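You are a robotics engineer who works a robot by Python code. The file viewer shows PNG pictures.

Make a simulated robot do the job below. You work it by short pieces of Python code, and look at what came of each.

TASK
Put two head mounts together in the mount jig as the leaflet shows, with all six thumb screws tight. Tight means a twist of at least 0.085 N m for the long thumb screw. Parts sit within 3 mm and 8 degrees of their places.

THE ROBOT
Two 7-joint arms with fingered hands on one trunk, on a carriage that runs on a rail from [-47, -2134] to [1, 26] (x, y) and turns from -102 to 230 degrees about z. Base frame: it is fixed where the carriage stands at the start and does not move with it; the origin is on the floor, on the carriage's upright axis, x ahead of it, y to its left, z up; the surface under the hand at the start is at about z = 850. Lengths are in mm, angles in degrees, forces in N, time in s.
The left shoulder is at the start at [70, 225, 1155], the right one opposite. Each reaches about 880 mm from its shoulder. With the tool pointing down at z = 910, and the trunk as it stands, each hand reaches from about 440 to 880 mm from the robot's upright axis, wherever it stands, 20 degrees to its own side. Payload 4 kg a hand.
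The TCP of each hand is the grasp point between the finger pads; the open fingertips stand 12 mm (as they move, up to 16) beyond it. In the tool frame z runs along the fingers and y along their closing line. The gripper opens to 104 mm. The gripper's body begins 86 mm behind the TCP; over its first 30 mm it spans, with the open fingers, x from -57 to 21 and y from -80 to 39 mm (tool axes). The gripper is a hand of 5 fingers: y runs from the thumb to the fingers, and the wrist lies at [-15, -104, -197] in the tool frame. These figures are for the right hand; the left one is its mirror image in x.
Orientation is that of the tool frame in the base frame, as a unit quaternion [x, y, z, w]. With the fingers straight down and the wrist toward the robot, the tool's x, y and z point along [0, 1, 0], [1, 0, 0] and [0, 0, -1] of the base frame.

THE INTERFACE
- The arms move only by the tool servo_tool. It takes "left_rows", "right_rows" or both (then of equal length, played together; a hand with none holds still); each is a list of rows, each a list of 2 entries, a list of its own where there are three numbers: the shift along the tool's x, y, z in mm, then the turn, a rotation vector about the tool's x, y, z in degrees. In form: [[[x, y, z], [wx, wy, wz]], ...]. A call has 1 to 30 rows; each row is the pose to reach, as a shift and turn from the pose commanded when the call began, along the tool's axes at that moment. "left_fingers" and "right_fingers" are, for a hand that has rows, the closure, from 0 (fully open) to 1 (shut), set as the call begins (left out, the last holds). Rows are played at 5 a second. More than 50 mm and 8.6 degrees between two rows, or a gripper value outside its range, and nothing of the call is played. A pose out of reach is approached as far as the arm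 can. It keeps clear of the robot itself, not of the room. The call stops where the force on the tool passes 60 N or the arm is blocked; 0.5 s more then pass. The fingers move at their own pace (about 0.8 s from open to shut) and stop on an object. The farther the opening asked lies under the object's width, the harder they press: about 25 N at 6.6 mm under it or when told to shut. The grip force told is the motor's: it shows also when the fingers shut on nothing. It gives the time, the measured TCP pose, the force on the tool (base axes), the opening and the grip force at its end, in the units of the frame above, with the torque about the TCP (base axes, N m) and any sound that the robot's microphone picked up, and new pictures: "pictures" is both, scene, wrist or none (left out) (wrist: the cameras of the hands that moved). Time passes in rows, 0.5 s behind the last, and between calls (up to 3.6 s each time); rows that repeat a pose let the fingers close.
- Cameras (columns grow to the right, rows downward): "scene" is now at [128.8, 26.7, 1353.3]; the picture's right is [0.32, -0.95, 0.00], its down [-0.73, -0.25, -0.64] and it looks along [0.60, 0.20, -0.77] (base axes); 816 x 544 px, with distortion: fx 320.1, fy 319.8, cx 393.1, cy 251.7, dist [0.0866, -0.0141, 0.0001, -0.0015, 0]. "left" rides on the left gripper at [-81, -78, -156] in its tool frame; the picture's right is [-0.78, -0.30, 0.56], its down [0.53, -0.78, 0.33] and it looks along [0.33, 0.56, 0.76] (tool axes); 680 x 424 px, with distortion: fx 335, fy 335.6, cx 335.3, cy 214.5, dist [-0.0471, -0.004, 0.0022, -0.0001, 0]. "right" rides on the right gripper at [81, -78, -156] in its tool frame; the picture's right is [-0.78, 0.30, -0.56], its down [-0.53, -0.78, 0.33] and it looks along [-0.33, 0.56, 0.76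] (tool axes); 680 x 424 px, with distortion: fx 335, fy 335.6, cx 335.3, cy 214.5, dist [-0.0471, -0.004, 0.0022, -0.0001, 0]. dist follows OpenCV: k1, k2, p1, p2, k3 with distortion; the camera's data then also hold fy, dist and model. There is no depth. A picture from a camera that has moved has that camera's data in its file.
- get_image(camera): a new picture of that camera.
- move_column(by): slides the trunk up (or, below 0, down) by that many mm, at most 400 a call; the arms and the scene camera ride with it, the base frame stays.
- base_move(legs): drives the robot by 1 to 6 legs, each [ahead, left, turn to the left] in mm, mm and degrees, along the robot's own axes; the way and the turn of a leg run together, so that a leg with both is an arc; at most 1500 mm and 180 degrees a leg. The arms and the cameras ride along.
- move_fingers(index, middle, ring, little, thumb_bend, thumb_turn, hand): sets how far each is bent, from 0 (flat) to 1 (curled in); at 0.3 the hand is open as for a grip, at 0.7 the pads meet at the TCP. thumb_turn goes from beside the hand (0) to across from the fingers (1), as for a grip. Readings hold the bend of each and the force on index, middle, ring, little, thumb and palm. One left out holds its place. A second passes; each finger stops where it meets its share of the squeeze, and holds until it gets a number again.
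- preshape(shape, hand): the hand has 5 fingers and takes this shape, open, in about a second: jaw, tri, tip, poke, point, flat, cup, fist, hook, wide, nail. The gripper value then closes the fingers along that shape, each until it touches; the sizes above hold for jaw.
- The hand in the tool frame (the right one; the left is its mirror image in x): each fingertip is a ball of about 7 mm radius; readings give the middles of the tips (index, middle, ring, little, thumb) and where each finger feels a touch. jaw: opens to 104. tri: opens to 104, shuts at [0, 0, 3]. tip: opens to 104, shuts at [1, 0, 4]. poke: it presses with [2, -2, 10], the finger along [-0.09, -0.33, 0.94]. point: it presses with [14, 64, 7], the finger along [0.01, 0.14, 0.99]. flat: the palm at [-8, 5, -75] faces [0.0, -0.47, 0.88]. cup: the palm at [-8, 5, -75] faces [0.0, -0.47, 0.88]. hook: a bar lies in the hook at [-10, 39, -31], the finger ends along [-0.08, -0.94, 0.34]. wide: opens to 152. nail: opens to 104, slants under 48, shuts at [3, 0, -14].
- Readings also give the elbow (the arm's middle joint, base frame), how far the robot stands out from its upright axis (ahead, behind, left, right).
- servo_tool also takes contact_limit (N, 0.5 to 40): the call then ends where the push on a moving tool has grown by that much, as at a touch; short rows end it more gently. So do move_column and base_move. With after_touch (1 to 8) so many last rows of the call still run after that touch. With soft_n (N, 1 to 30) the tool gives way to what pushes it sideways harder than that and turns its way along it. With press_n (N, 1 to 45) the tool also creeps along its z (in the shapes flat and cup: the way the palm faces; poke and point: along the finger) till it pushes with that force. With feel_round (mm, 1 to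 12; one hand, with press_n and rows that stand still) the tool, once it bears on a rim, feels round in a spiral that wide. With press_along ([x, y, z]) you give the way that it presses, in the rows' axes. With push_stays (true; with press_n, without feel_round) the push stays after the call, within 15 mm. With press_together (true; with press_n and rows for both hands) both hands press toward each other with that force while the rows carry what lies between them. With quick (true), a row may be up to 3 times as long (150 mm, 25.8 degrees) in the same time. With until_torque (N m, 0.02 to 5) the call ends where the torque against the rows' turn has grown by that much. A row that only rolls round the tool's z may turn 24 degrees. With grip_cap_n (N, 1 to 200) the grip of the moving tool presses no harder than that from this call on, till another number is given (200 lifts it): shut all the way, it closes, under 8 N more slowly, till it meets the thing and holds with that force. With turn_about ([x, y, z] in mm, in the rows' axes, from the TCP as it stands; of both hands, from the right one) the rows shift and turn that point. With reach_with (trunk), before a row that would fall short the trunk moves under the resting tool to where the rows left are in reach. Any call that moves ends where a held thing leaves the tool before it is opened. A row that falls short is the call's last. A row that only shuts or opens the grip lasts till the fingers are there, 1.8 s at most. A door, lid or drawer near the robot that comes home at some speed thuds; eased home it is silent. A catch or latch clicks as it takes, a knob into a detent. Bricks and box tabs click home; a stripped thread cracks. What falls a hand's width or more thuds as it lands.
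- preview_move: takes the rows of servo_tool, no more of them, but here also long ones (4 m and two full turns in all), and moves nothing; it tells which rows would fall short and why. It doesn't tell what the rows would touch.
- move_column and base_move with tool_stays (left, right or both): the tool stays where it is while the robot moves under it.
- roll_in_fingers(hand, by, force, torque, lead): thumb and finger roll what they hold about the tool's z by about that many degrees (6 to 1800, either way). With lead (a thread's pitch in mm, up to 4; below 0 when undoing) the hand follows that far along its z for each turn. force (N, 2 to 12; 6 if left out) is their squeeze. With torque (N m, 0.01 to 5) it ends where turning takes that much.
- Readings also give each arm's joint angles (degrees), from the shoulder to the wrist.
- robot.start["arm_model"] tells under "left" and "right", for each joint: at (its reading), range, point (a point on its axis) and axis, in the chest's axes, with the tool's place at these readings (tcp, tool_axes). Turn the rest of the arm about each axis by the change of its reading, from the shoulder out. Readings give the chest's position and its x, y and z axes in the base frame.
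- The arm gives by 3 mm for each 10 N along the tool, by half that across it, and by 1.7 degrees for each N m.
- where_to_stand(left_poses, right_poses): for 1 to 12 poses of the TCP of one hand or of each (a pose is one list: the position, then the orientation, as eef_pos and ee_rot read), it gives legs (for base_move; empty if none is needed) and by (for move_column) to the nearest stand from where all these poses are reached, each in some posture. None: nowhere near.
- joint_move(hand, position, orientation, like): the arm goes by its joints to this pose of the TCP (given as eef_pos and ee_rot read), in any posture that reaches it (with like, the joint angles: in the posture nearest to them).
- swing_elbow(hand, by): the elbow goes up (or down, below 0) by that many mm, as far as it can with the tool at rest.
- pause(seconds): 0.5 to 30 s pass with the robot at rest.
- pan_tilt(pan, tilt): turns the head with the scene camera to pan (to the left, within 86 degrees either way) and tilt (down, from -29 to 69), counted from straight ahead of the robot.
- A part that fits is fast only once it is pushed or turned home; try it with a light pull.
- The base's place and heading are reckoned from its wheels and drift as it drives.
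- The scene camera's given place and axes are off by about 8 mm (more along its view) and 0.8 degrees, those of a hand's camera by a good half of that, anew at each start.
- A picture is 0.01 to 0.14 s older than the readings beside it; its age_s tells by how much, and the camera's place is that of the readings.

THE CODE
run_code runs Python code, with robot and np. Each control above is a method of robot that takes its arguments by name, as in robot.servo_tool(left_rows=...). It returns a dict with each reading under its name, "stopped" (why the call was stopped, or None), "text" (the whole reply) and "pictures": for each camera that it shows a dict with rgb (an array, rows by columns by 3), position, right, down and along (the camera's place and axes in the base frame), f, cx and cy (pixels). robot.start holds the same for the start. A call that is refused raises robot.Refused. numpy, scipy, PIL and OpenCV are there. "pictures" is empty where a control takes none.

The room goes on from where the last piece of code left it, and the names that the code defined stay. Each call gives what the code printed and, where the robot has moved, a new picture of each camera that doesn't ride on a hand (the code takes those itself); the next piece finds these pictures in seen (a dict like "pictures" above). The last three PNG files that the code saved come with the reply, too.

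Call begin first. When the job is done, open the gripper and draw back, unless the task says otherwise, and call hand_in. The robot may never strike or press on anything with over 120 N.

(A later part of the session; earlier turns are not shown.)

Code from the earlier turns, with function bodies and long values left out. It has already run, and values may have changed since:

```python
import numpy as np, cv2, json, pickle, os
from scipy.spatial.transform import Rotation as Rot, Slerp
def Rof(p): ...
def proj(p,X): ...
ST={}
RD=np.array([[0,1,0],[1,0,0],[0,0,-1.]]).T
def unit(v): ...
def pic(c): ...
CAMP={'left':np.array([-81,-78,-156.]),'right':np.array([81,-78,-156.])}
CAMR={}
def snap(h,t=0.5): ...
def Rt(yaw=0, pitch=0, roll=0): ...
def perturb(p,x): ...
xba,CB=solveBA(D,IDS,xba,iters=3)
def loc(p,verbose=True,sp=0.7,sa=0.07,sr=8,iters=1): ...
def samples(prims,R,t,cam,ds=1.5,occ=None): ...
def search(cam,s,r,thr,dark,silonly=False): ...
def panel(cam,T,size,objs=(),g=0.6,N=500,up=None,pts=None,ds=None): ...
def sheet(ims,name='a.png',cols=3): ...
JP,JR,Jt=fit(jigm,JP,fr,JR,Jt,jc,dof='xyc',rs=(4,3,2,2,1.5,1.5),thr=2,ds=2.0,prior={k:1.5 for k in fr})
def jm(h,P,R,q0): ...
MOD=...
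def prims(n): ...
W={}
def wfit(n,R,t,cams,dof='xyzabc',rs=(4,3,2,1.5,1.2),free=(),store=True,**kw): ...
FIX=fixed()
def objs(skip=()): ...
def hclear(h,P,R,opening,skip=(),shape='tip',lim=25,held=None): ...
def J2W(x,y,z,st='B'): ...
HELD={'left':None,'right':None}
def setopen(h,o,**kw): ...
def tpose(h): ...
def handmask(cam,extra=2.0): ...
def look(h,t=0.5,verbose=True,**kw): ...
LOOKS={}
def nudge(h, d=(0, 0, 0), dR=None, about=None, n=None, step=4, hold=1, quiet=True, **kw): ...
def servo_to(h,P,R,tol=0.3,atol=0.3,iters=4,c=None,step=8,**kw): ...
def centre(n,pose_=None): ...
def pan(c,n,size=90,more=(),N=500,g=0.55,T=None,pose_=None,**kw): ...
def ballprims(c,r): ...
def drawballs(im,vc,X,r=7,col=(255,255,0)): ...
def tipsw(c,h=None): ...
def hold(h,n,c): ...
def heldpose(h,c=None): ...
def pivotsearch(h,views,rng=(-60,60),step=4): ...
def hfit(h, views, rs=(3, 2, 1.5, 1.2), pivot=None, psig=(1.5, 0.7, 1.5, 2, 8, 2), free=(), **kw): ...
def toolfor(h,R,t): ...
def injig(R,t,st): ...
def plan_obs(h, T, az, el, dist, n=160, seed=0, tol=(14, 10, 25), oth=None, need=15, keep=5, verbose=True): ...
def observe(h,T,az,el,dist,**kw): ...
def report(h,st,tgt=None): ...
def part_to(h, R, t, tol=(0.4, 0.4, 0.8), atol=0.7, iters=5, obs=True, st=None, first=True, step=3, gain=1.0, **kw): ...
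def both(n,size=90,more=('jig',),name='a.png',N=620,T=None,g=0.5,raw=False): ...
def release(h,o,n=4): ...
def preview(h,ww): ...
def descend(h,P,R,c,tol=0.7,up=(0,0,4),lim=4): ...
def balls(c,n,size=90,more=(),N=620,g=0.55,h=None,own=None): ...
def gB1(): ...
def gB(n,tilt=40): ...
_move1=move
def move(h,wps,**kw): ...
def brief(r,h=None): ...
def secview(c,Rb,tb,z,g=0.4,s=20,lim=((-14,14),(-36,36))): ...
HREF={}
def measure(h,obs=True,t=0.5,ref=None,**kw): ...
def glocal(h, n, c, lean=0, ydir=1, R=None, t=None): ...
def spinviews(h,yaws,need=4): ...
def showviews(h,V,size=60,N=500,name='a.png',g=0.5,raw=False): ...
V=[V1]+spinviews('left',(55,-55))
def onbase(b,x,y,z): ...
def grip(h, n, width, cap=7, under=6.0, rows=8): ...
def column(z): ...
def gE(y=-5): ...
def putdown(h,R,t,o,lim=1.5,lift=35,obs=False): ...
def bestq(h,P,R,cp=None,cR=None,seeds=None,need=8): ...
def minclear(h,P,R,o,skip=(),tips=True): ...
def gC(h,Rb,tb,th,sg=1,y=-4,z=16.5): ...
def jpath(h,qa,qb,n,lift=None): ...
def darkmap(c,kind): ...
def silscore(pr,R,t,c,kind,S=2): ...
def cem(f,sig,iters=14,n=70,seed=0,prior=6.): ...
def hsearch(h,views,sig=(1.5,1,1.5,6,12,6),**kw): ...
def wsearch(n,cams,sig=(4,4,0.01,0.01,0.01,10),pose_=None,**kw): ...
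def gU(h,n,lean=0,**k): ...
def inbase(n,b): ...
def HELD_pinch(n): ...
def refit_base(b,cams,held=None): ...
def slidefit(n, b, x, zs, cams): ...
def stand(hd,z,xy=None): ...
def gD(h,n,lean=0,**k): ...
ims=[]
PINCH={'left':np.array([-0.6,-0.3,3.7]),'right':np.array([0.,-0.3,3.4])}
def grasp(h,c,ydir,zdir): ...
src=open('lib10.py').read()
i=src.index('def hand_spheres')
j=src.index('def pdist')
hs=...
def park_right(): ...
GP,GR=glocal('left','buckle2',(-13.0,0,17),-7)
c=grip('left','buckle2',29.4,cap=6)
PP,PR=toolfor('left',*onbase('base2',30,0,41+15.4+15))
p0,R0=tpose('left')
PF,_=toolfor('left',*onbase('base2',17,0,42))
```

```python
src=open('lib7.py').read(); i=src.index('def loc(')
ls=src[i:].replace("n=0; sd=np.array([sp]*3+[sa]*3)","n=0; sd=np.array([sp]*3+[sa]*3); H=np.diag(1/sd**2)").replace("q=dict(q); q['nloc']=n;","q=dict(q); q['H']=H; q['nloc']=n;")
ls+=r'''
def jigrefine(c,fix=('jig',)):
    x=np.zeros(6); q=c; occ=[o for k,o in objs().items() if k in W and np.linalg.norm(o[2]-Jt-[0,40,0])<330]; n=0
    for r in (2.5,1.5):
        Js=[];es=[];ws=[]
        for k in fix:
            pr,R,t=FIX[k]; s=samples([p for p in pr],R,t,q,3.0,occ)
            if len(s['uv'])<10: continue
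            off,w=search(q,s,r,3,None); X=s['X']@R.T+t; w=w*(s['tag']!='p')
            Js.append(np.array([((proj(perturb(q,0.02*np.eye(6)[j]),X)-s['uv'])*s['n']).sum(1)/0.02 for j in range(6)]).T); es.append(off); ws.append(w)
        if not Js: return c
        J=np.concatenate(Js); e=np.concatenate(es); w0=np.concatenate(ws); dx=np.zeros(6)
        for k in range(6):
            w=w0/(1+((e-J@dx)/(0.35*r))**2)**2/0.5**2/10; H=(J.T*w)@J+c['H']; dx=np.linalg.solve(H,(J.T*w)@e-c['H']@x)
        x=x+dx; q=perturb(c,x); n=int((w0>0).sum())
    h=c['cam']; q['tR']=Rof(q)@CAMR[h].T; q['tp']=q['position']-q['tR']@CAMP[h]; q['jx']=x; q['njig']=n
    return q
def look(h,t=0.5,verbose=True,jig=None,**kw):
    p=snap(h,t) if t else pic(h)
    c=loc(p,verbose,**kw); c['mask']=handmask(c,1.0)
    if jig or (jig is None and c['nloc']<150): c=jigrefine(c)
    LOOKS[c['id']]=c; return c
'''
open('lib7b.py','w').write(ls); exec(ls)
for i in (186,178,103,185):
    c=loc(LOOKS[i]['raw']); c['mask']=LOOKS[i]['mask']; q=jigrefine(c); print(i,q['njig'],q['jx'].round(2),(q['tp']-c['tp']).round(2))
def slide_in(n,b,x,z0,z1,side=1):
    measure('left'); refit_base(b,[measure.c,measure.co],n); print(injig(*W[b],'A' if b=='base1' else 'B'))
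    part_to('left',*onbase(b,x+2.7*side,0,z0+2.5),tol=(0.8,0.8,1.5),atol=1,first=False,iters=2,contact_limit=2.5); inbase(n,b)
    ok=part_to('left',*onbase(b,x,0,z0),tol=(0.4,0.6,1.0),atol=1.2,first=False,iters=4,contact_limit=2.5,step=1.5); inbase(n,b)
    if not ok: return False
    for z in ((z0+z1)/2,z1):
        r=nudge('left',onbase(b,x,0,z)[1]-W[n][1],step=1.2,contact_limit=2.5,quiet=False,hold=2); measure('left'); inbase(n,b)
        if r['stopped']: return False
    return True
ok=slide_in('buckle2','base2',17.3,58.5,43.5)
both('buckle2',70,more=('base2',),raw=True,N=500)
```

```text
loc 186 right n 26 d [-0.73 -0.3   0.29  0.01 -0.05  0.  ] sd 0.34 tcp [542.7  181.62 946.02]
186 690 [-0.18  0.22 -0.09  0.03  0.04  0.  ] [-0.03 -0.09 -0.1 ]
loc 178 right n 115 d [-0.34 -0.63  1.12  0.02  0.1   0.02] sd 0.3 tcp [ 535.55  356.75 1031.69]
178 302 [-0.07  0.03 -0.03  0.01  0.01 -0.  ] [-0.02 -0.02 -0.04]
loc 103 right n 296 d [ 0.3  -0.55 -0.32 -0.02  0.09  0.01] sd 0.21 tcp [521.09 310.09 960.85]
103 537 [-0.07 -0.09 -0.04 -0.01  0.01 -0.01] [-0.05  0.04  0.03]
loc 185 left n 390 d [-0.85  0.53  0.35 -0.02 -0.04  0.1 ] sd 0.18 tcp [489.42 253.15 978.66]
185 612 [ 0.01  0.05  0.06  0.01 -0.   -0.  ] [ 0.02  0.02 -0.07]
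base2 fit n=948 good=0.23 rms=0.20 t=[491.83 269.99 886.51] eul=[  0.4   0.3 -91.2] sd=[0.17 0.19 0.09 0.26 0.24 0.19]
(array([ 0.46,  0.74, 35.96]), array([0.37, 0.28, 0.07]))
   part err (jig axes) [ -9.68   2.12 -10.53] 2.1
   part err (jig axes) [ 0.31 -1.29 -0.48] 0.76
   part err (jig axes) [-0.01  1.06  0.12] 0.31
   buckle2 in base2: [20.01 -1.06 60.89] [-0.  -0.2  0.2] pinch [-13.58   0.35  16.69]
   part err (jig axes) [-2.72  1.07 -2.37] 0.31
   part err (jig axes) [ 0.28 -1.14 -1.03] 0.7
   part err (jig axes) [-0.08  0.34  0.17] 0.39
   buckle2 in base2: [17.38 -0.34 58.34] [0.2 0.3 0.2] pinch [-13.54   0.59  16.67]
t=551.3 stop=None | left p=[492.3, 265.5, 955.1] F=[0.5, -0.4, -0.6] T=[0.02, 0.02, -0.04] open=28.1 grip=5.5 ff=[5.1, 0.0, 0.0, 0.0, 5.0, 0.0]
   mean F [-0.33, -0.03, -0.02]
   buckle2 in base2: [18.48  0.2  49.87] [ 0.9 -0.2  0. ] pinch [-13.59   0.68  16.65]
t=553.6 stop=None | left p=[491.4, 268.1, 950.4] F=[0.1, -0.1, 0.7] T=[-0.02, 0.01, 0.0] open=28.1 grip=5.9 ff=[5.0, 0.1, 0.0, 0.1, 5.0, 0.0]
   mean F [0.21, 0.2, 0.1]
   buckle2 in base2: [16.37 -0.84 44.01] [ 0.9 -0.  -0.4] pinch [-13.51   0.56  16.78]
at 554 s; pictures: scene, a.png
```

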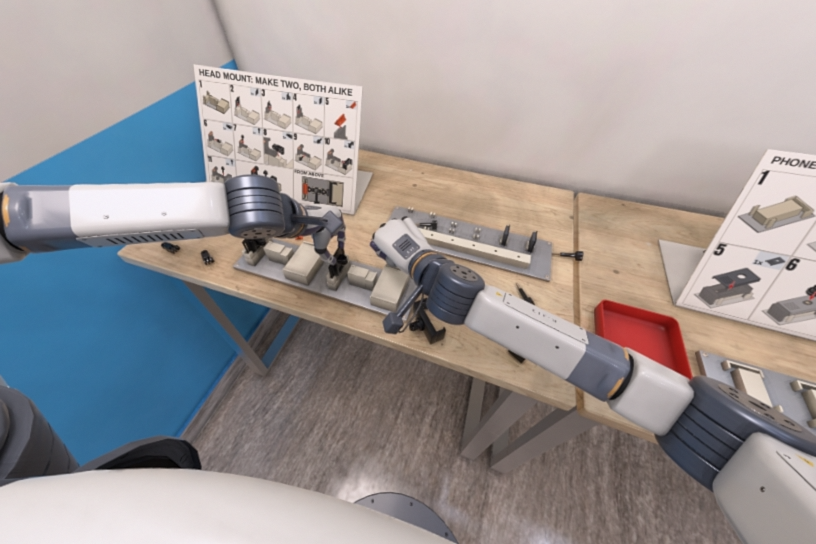

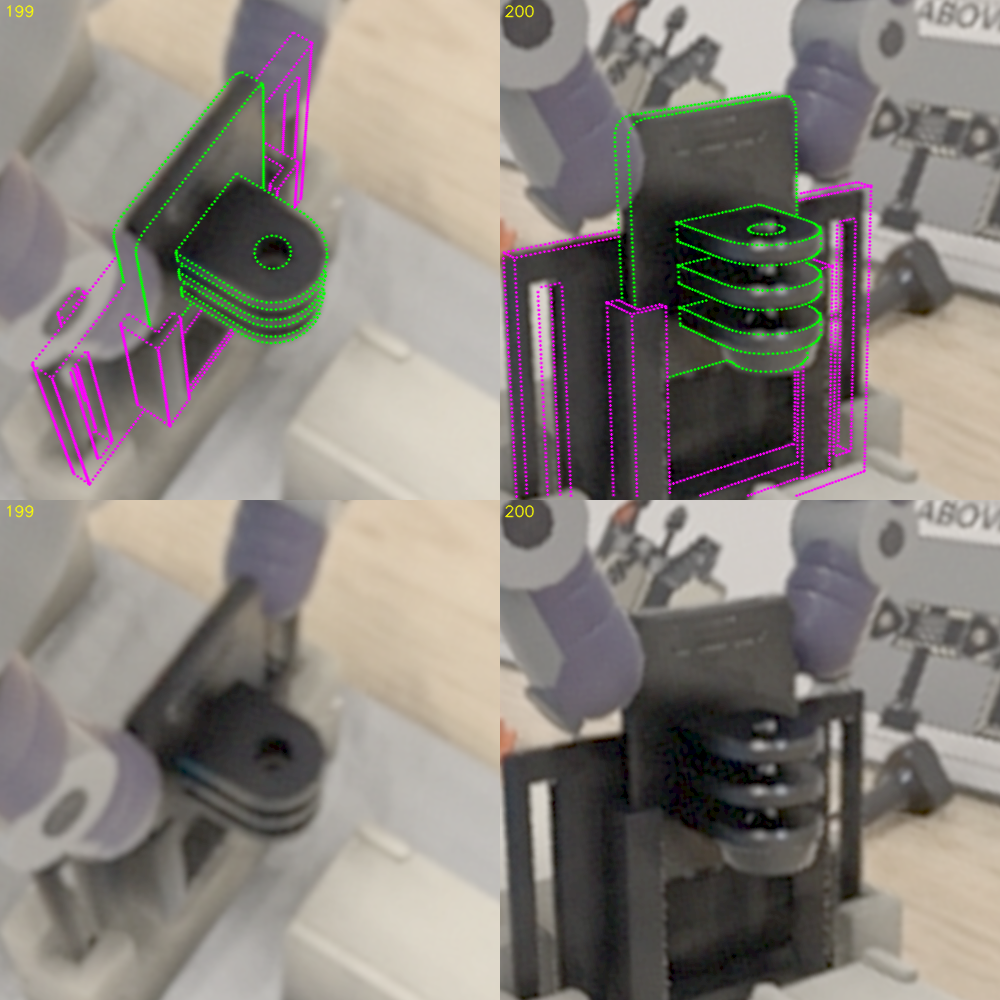

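```python
import time, inspect
release('left',42,4)
nudge('left',[0,0,25],step=6)
cl=look('left'); cr=look('right')
refit_base('base2',[cl,cr],'buckle2')
slidefit('buckle2','base2',17,np.arange(24,46,2.),[cl,cr])
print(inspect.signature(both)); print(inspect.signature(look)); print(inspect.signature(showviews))
```

```text
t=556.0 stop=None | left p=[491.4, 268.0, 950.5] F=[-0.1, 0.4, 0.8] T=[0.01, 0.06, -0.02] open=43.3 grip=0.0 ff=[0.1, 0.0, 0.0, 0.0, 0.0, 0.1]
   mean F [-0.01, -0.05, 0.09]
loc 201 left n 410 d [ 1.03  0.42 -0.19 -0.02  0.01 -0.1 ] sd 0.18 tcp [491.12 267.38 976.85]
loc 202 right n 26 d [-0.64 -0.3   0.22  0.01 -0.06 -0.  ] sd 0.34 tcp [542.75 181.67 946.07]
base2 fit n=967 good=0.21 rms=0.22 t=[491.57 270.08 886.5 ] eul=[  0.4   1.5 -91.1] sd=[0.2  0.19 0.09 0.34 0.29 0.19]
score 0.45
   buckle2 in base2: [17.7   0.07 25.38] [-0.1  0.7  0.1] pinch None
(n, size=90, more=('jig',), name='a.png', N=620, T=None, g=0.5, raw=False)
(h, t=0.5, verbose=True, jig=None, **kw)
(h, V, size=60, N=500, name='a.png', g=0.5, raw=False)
at 558 s; pictures: scene
```

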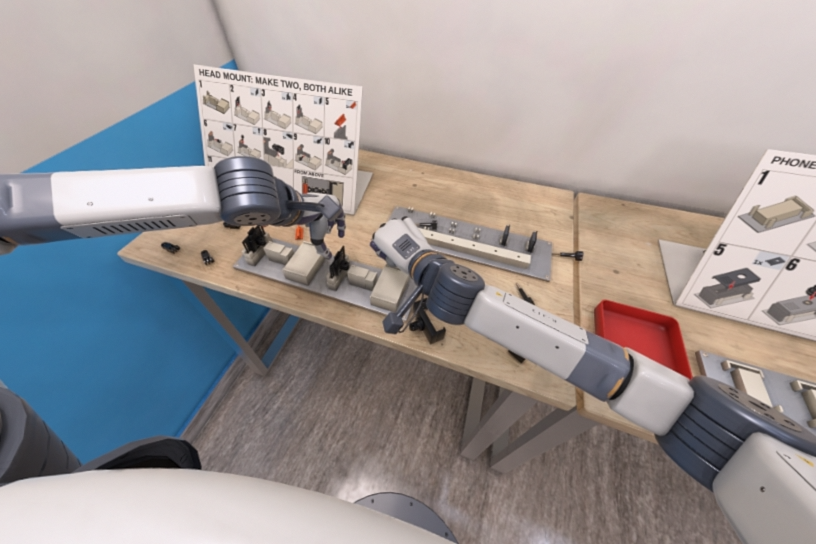

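```python
import glob,os
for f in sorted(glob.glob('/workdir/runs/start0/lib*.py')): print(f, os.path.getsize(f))
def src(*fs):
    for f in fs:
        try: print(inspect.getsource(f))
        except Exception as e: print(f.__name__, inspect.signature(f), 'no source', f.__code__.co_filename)
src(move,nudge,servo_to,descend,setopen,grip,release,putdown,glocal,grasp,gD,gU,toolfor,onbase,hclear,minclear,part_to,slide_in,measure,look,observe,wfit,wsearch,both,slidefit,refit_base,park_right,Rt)
```

```text
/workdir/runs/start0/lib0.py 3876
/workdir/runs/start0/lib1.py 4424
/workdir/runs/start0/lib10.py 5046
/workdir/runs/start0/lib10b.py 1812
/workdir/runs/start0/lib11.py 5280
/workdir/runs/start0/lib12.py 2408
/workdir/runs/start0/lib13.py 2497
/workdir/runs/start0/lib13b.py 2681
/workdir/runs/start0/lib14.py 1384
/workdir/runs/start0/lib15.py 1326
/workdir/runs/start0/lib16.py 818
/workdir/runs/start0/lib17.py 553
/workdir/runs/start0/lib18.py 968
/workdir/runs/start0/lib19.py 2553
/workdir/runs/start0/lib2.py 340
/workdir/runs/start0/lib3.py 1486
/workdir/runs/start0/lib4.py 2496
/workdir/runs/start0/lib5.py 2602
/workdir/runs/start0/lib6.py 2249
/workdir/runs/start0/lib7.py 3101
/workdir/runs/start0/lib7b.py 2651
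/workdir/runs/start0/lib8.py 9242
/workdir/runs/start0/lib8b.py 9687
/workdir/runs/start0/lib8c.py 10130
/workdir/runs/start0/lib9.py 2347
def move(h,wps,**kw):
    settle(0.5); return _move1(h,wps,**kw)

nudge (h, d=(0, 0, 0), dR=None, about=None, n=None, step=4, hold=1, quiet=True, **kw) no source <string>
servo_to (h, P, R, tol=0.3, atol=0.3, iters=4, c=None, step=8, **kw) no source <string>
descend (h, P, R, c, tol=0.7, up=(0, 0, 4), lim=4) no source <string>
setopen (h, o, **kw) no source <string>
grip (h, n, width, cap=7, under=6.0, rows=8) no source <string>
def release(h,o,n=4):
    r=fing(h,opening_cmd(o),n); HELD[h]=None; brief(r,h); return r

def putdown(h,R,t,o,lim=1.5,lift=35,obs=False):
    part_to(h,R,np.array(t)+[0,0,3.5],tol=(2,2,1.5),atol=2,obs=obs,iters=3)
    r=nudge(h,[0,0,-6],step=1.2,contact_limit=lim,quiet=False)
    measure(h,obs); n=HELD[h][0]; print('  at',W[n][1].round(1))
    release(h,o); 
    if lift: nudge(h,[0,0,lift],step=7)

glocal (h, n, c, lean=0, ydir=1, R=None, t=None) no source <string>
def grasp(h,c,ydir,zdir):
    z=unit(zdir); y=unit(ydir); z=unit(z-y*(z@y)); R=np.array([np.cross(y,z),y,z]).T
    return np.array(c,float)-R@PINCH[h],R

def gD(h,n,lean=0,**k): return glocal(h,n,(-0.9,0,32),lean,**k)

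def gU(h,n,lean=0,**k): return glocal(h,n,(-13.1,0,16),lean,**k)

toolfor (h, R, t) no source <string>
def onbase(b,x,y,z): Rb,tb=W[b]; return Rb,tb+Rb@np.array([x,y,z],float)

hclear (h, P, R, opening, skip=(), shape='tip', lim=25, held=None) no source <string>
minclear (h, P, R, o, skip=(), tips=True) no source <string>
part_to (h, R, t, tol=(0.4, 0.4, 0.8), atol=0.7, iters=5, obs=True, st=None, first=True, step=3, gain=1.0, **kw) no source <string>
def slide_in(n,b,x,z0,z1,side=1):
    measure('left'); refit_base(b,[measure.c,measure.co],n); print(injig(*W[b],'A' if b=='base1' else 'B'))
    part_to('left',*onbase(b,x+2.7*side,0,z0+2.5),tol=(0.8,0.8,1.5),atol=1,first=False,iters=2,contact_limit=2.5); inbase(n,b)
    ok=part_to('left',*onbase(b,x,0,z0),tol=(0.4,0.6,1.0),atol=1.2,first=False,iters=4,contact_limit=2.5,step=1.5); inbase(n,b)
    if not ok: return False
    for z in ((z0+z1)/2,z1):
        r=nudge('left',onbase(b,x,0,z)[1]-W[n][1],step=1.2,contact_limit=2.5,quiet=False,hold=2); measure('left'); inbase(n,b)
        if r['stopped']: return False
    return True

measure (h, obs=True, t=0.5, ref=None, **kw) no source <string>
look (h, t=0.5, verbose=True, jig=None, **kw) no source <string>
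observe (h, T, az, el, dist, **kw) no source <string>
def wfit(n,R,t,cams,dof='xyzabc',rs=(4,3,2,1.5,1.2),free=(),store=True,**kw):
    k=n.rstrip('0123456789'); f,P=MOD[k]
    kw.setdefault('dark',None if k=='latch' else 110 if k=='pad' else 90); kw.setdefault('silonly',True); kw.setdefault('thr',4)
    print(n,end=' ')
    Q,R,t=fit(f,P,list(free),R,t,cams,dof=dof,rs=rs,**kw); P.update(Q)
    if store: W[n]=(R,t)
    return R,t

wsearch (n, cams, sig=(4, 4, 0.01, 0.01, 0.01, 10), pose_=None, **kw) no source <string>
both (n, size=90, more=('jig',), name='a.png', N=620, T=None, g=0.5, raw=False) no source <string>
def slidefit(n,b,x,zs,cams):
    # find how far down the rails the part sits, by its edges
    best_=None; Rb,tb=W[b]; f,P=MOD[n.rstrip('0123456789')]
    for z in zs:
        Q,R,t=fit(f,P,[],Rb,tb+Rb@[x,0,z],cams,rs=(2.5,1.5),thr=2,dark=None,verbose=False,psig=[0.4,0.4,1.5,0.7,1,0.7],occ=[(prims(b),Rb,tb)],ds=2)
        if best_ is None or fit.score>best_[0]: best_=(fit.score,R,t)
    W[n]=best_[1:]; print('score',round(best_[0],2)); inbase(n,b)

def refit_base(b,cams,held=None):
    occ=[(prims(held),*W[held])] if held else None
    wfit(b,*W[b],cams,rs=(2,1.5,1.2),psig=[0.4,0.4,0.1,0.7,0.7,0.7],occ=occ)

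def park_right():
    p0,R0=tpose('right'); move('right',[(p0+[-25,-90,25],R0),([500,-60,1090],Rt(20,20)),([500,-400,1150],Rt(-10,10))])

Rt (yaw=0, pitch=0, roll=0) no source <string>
at 558 s; pictures: none, as the robot has not moved
```

```python
import re
def finddef(name):
    out=None
    for f in sorted(glob.glob('/workdir/runs/start0/lib*.py'),key=os.path.getmtime):
        s=open(f).read()
        for m in re.finditer(r'^def '+name+r'\(.*?(?=^\S|\Z)',s.replace('\ndef '+name+'(','\ndef '+name+'('),re.S|re.M):
            pass
        lines=s.split('\n')
        for i,l in enumerate(lines):
            if l.startswith('def '+name+'('):
                j=i+1
                while j<len(lines) and (lines[j].startswith(' ') or lines[j]==''): j+=1
                out='\n'.join(lines[i:j]).rstrip()
    return out
for n in 'nudge servo_to descend setopen grip glocal toolfor hclear minclear part_to measure look observe plan_obs wsearch both Rt _move1 fing bestq reach jm balls hfit'.split():
    print(finddef(n) or n+' ???'); 
```

```text
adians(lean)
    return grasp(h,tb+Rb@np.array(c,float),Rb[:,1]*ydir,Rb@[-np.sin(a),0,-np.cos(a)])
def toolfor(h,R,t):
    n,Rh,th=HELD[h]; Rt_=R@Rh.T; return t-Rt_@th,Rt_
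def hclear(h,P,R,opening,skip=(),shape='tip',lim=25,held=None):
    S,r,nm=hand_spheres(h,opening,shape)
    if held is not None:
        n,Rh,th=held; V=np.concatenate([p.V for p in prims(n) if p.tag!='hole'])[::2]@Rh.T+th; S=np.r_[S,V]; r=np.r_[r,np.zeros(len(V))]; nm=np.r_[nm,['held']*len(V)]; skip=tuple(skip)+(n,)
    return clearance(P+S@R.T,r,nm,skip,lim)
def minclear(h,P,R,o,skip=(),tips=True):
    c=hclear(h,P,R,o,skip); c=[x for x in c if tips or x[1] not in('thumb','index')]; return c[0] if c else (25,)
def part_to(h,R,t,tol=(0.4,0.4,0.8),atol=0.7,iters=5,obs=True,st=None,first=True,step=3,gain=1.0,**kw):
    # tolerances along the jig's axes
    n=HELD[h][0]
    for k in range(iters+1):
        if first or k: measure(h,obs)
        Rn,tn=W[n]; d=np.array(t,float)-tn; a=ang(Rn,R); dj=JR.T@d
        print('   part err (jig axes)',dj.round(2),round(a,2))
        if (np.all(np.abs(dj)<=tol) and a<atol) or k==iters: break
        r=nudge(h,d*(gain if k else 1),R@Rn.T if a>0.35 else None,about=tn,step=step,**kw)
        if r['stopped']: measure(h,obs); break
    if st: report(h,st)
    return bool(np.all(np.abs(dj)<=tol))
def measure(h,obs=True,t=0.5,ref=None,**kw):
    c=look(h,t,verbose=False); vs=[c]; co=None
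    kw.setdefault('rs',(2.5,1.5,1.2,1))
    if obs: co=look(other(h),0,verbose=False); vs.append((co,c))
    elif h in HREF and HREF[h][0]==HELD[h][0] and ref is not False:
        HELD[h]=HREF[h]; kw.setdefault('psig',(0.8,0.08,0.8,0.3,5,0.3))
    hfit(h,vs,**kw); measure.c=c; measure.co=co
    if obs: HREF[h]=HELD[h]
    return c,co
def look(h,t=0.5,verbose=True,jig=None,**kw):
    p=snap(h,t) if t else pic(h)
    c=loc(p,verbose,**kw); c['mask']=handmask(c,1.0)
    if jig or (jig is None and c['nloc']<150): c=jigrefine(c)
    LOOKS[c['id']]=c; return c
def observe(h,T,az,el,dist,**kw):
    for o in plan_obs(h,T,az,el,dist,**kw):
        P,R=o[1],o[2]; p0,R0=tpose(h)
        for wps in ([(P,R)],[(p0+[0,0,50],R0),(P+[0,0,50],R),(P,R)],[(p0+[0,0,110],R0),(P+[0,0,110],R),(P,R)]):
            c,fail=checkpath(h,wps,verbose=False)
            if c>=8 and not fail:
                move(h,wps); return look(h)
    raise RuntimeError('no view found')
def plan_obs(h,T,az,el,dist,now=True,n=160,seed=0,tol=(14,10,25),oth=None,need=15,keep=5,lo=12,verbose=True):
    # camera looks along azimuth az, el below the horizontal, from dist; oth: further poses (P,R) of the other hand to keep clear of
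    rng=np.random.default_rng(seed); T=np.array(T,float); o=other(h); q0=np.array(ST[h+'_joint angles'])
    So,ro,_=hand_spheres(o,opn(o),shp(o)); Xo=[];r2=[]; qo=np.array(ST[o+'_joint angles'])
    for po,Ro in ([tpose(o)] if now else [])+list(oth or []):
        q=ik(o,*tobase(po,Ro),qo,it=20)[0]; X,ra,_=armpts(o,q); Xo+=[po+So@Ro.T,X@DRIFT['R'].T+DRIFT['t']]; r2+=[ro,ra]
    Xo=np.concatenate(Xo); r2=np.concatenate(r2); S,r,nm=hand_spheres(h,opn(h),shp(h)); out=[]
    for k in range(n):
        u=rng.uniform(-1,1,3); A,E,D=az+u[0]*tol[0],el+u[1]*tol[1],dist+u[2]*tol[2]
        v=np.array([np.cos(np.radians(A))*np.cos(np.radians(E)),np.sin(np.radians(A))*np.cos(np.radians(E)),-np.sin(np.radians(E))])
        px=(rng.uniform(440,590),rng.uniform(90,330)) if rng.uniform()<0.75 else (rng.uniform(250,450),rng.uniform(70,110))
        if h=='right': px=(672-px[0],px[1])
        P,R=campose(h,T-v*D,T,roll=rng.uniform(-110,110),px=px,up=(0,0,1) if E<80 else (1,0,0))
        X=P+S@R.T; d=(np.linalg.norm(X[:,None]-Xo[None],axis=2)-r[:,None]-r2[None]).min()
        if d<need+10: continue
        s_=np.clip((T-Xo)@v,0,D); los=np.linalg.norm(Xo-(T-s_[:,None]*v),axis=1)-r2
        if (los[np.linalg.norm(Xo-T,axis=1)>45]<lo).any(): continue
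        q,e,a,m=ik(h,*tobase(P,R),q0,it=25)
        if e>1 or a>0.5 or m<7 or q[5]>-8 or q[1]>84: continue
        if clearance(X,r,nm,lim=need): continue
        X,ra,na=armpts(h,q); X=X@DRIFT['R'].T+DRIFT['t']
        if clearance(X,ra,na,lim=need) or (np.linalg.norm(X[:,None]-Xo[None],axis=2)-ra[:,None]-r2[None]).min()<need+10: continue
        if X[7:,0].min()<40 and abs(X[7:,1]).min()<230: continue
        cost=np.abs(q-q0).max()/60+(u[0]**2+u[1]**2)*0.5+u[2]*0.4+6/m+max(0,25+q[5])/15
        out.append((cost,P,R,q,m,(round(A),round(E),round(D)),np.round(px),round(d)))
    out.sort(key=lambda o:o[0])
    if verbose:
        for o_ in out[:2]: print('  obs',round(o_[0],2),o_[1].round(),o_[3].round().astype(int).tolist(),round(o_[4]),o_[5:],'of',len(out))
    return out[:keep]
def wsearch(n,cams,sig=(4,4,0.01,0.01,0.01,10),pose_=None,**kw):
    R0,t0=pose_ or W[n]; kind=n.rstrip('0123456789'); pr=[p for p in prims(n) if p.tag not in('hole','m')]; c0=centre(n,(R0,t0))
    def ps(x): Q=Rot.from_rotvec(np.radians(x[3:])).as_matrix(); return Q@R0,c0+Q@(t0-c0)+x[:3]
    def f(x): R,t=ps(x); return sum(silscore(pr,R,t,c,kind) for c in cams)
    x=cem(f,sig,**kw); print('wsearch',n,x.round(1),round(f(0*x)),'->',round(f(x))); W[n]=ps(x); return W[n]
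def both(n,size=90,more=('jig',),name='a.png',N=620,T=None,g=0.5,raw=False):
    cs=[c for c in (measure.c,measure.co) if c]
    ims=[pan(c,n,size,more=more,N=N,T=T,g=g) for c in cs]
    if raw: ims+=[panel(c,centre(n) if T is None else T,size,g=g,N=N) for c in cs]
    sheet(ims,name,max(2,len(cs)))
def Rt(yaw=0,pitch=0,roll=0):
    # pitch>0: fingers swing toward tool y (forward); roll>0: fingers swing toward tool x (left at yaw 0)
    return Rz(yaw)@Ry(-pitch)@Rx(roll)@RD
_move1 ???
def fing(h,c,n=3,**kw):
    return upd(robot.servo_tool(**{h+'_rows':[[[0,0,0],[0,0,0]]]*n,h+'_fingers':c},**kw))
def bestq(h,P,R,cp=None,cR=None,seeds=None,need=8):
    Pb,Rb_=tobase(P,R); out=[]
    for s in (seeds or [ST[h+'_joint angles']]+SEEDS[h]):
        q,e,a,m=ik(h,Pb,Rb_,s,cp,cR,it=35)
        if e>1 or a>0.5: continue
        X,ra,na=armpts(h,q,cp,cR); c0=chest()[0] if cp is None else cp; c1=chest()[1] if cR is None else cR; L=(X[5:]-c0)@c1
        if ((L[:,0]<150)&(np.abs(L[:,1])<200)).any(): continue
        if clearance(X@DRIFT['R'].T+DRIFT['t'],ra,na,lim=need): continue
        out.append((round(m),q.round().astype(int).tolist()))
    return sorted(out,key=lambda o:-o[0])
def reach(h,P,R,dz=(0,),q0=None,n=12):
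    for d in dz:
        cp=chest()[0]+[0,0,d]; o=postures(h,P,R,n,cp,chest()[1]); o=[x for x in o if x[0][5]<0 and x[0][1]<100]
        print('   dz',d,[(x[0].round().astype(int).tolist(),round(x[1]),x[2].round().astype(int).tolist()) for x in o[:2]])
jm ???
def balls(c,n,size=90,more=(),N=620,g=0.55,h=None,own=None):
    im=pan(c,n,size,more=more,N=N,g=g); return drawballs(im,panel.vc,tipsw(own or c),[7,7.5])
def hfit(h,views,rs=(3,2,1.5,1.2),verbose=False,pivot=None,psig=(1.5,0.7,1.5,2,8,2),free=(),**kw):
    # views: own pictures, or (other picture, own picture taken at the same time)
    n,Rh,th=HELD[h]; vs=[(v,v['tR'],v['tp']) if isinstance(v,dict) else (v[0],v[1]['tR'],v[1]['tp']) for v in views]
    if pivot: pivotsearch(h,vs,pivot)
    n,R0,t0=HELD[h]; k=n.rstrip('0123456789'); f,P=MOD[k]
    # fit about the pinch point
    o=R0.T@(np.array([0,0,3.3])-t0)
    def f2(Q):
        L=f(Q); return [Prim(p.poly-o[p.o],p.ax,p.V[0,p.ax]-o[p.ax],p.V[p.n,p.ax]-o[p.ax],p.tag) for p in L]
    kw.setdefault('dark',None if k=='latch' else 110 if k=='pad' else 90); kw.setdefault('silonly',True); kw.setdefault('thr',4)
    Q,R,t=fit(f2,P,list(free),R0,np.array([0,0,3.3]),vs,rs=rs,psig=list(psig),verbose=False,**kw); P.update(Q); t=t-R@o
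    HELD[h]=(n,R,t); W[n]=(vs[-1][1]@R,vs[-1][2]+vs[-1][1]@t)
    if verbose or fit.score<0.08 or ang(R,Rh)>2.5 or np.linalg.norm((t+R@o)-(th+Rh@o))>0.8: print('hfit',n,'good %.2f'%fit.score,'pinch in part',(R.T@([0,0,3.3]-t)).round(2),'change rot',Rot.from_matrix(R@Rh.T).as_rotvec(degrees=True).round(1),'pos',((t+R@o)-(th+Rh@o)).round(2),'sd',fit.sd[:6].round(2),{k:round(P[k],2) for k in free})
at 558 s; pictures: none, as the robot has not moved
```

```python
for n in 'nudge servo_to descend setopen grip glocal checkpath'.split():
    print(finddef(n) or n+' ???'); 
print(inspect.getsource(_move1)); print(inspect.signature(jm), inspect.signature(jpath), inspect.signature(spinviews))
print(PINCH, MOD['pad'][1], MOD['latch'][1], MOD['base'][1])
for n in ('pad1','pad2'):
    print(n,W[n][1].round(1),Rot.from_matrix(W[n][0]).as_euler('xyz',degrees=True).round(1))
    for lean in (0,-15,15):
      for yd in (1,-1):
        P,R=gD('left',n,lean,ydir=yd); print('  ',lean,yd,R[:,1].round(2),bestq('left',P,R)[:1],minclear('left',P,R,52,skip=(n,)))
print(ST['left_joint angles'],ST['right_joint angles'])
```

```text
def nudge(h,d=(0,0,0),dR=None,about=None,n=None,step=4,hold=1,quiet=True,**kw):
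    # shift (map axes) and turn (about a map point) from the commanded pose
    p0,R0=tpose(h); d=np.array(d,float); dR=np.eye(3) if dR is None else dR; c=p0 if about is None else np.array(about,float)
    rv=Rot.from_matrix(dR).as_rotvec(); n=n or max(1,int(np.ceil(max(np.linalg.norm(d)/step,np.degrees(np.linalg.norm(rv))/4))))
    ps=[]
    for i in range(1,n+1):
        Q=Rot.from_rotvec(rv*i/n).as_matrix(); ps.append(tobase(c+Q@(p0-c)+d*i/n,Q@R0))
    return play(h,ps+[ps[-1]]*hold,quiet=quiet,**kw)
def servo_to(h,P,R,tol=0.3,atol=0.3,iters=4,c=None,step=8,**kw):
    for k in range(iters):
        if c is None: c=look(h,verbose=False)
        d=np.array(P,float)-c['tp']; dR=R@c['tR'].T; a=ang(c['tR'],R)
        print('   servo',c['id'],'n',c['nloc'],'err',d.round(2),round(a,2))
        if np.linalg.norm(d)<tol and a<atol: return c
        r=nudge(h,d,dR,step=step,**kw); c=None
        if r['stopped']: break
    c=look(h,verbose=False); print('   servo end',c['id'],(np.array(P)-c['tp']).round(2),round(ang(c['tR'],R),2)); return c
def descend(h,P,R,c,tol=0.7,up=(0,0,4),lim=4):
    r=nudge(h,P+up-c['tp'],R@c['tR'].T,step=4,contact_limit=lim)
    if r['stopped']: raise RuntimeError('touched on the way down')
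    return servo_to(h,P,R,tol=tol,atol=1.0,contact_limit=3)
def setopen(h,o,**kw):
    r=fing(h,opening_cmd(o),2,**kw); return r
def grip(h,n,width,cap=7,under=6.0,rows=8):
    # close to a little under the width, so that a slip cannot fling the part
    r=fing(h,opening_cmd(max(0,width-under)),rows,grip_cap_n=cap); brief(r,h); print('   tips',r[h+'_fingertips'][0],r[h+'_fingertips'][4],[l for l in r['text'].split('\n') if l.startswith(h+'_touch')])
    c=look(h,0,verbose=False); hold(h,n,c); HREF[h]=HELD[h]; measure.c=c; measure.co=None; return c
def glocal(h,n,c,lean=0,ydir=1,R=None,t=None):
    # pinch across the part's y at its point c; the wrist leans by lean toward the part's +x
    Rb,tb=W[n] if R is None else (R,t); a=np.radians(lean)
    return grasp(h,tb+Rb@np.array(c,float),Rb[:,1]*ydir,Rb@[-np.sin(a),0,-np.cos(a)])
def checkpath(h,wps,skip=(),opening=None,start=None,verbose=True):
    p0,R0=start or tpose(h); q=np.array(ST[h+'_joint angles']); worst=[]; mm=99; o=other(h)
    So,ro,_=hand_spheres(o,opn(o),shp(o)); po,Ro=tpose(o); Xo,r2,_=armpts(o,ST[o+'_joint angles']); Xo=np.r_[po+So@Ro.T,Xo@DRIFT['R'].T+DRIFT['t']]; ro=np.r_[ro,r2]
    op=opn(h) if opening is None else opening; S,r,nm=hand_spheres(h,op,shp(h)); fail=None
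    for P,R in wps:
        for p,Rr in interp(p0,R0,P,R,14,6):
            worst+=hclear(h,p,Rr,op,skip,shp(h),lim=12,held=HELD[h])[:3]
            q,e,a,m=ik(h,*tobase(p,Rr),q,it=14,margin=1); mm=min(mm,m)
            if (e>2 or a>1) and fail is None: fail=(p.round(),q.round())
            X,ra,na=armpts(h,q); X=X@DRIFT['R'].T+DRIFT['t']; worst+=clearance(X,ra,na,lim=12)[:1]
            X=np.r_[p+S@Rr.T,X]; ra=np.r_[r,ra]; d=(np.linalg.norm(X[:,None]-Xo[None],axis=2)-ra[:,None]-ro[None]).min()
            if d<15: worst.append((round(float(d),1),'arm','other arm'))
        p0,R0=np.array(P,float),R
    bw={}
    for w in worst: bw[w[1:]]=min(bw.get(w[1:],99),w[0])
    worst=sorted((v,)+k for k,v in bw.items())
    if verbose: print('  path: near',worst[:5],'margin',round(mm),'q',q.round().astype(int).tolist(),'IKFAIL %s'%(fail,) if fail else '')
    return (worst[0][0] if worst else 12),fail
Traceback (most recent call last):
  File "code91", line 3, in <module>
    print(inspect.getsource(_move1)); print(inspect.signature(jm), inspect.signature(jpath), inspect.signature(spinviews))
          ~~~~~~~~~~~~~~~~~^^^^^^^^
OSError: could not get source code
at 558 s; pictures: none, as the robot has not moved
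```

```python
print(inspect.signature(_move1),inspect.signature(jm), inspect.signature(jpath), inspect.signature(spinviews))
print(PINCH, MOD['pad'][1], MOD['latch'][1], MOD['base'][1])
for n in ('pad1','pad2'):
    print(n,W[n][1].round(1),Rot.from_matrix(W[n][0]).as_euler('xyz',degrees=True).round(1))
    for lean in (0,-15,15):
      for yd in (1,):
        P,R=gD('left',n,lean,ydir=yd); print('  ',lean,yd,R[:,1].round(2),bestq('left',P,R)[:1],minclear('left',P,R,52,skip=(n,)))
print(ST['left_joint angles'],ST['right_joint angles'])
for b in ('base1','base2'):
  for lean in (0,-15,15):
    R_,t_=onbase(b,-3.6,0,28); P,R=gD('left','pad1',lean,R=R_,t=t_); print(b,lean,bestq('left',P,R)[:1],hclear('left',P,R,42,skip=('pad1',))[:3])
for p in prims('pad1'): print(p.tag,p.V.min(0).round(1),p.V.max(0).round(1))
for p in prims('base1'): print(p.tag,p.V.min(0).round(1),p.V.max(0).round(1))
```

```text
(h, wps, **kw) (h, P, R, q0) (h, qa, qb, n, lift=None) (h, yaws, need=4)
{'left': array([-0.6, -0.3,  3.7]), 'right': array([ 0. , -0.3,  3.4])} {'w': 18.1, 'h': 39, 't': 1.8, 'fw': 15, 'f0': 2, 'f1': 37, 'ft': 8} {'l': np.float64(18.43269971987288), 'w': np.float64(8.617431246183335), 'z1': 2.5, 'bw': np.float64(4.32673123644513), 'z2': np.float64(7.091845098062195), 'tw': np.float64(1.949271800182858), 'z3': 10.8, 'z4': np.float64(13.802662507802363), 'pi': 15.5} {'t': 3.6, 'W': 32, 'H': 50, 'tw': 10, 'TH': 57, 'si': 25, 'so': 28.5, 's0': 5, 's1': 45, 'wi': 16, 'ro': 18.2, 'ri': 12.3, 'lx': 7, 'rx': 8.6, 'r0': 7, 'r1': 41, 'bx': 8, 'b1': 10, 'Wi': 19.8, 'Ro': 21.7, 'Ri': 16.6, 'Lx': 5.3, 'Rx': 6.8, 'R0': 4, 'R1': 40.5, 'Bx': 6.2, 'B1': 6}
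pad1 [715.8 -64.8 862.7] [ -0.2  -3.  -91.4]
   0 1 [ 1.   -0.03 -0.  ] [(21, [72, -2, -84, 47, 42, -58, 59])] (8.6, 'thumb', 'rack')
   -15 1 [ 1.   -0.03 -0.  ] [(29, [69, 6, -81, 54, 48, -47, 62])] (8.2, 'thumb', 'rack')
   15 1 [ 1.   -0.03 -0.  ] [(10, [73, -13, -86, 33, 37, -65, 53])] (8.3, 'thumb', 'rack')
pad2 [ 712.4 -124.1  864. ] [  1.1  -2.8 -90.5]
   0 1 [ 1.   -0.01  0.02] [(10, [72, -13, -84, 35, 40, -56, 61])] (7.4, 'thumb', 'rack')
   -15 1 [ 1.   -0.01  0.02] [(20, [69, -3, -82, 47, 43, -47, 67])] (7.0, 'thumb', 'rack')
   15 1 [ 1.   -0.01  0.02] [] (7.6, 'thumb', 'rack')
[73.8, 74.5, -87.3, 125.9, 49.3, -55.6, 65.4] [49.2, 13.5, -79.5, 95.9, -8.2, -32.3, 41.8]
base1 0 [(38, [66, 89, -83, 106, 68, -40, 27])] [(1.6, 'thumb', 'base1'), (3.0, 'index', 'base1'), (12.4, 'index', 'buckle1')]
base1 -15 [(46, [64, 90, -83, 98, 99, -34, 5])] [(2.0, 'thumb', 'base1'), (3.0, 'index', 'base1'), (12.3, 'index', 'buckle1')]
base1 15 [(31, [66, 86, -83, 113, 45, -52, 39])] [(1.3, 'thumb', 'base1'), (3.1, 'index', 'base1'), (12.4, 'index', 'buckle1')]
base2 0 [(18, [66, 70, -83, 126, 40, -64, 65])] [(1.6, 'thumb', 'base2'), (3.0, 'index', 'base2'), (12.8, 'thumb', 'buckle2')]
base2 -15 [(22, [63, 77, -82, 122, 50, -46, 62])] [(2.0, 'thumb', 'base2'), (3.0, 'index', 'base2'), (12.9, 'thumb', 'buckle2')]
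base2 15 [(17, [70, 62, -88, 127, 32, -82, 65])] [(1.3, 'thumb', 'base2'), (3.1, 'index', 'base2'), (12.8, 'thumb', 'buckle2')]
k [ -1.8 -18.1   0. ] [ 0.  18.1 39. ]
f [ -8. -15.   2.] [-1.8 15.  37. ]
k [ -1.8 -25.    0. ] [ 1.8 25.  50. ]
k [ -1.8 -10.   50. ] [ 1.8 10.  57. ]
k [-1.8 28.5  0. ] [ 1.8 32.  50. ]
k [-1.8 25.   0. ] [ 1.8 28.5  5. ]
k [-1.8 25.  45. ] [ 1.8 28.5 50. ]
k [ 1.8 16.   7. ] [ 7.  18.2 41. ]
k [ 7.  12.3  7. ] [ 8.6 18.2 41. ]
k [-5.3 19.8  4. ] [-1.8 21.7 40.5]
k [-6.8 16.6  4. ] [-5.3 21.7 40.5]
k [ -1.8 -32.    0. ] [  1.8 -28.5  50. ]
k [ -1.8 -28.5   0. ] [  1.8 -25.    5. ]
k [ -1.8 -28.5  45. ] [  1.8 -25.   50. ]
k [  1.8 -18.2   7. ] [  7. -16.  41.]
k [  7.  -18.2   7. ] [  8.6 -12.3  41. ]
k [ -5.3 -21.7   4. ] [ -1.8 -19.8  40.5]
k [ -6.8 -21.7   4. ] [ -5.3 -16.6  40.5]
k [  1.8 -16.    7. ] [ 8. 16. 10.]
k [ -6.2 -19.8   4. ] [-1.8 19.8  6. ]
at 558 s; pictures: none, as the robot has not moved
```

```python
park_right()
p0,R0=tpose('left')
setopen('left',48)
GP,GR=gD('left','pad1',-15)
move('left',[(p0+[10,0,25],R0),(np.array([640,60,1000]),GR),(GP+[0,0,45],GR)])
c1=look('left')
move('left',[(GP+[0,0,28],GR)],step=8)
c2=look('left')
wfit('pad1',*W['pad1'],[c1,c2],psig=[2,2,0.5,1,3,2])
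sheet([pan(c1,'pad1',110,more=('rack','pad2'),N=620),balls(c2,'pad1',110,more=('rack','pad2'))],'a.png',2)
```

```text
path: near [] margin 7 q [74, 87, -58, 124, 64, -71, 49] 
  path: near [] margin 18 q [69, 6, -73, 58, 46, -54, 60] 
loc 203 left n 666 d [ 0.05 -0.67  0.97 -0.09 -0.07  0.02] sd 0.09 tcp [716.79 -60.51 939.44]
  path: near [] margin 30 q [73, 7, -85, 58, 52, -49, 65] 
loc 204 left n 642 d [-1.05  0.2  -0.1  -0.11 -0.05 -0.06] sd 0.09 tcp [715.38 -60.18 927.81]
pad1 fit n=379 good=0.33 rms=0.19 t=[715.96 -65.09 862.76] eul=[ -0.9  -4.2 -92.1] sd=[0.54 0.14 0.49 0.27 1.07 0.44]
at 572 s; pictures: scene, a.png
```

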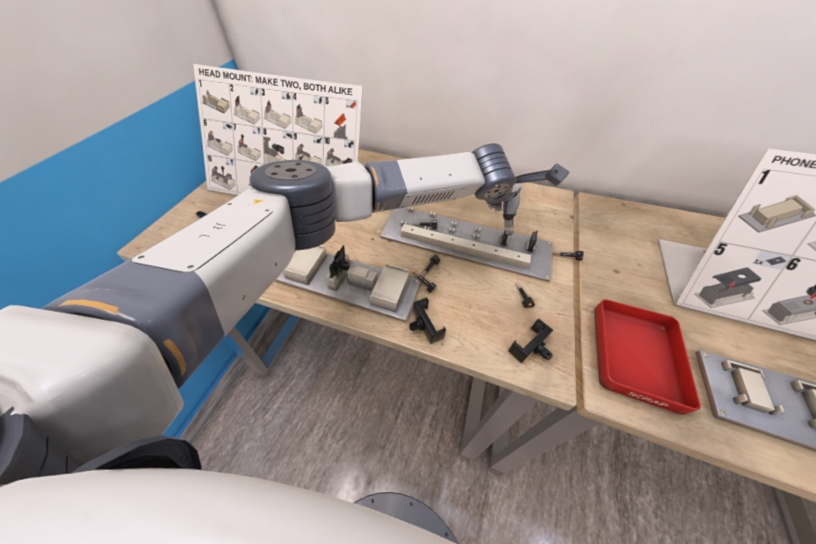

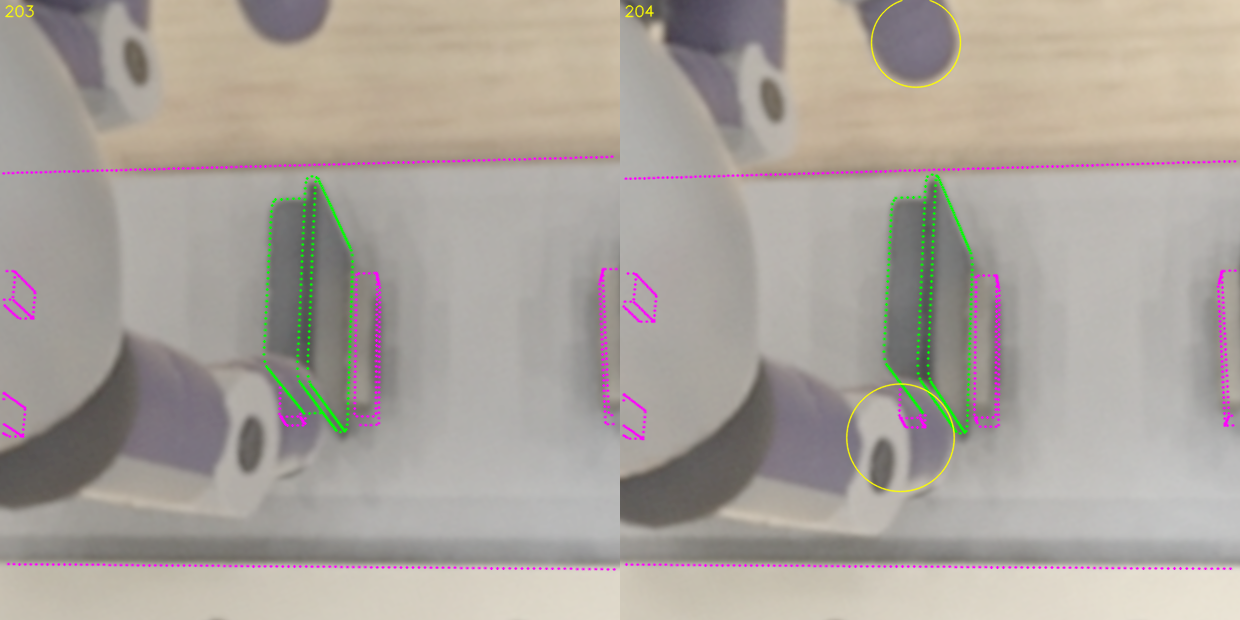

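```python
GP,GR=gD('left','pad1',-15)
c=descend('left',GP,GR,c2)
wfit('pad1',*W['pad1'],[c1,c2,c],psig=[2,2,0.5,1,3,2])
Rn,tn=W['pad1']; print('tips in pad',[(Rn.T@(x-tn)).round(1) for x in tipsw(c)])
sheet([balls(c,'pad1',90,more=('rack','pad2'))],'a.png',1)
```

```text
servo 205 n 625 err [-0.63  0.06 -3.4 ] 0.5
   servo 206 n 626 err [-0.13 -1.37 -0.74] 0.29
   servo 207 n 629 err [-0.52  0.42 -0.12] 0.43
pad1 fit n=567 good=0.35 rms=0.20 t=[715.63 -65.13 862.85] eul=[ -1.4  -4.4 -92.4] sd=[0.46 0.12 0.49 0.22 0.91 0.33]
tips in pad [array([-0.6, 31.2, 32.4]), array([ -0.8, -31.1,  32.2])]
at 576 s; pictures: scene, a.png
```

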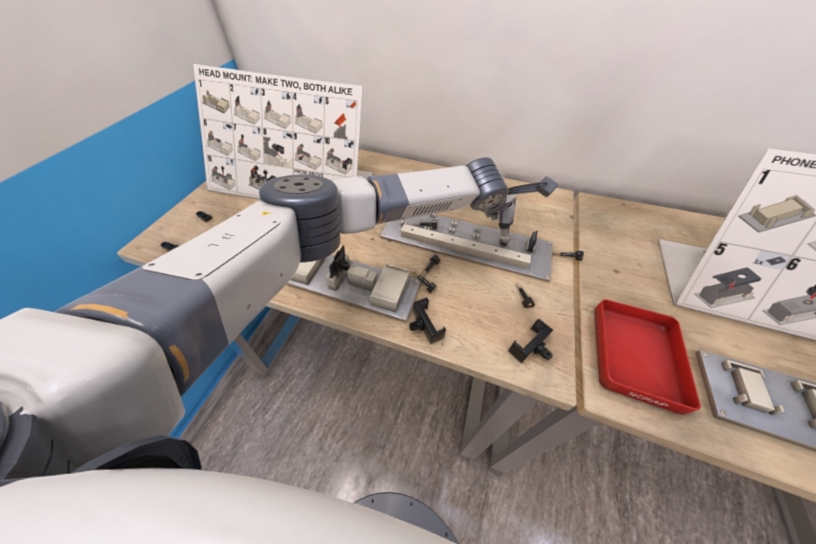

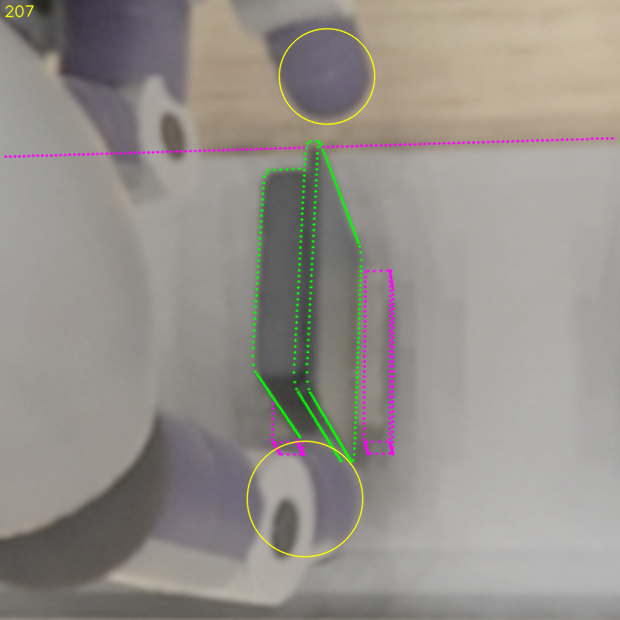

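```python
c=grip('left','pad1',36.2,cap=6)
r=nudge('left',[0,0,10],step=2.5,quiet=False,contact_limit=4)
r=nudge('left',[0,0,25],step=6,quiet=False)
measure('left',obs=False,ref=False,verbose=True)
both('pad1',90,more=('rack',),raw=True)
```

```text
t=579.2 stop=None | left p=[718.8, -59.3, 897.9] F=[0.0, 2.5, 0.3] T=[0.02, 0.02, 0.05] open=25.8 grip=0.8 ff=[2.5, 0.0, 0.1, 0.0, 1.7, 0.0]
   mean F [-0.11, 0.36, 0.36]
   tips [0.1, 19.5, 4.1] [1.0, -23.2, 3.4] ['left_touch: [[-2.4, 15.9, 4.6], -, -, -, [-0.8, -17.2, 3.3]]']
t=580.8 stop=None | left p=[717.8, -61.6, 905.6] F=[0.3, 0.4, 0.2] T=[0.01, -0.01, -0.04] open=25.5 grip=0.5 ff=[0.6, 0.1, 0.1, 0.0, 0.3, 0.0]
t=581.8 stop=stopped in row 3 (left hand): the held thing left the tool | left p=[717.2, -62.1, 914.6] F=[0.3, 0.1, -0.6] T=[0.02, 0.0, 0.0] open=26.8 grip=0.0 ff=[0.0, 0.1, 0.0, 0.1, 0.1, 0.0]
hfit pad1 good 0.11 pinch in part [-2.62  0.91 32.99] change rot [-0.4  1.6 -0.8] pos [-0.39  0.    0.21] sd [0.72 0.7  1.33 1.85 0.54 1.38] {}
at 582 s; pictures: scene, a.png
```

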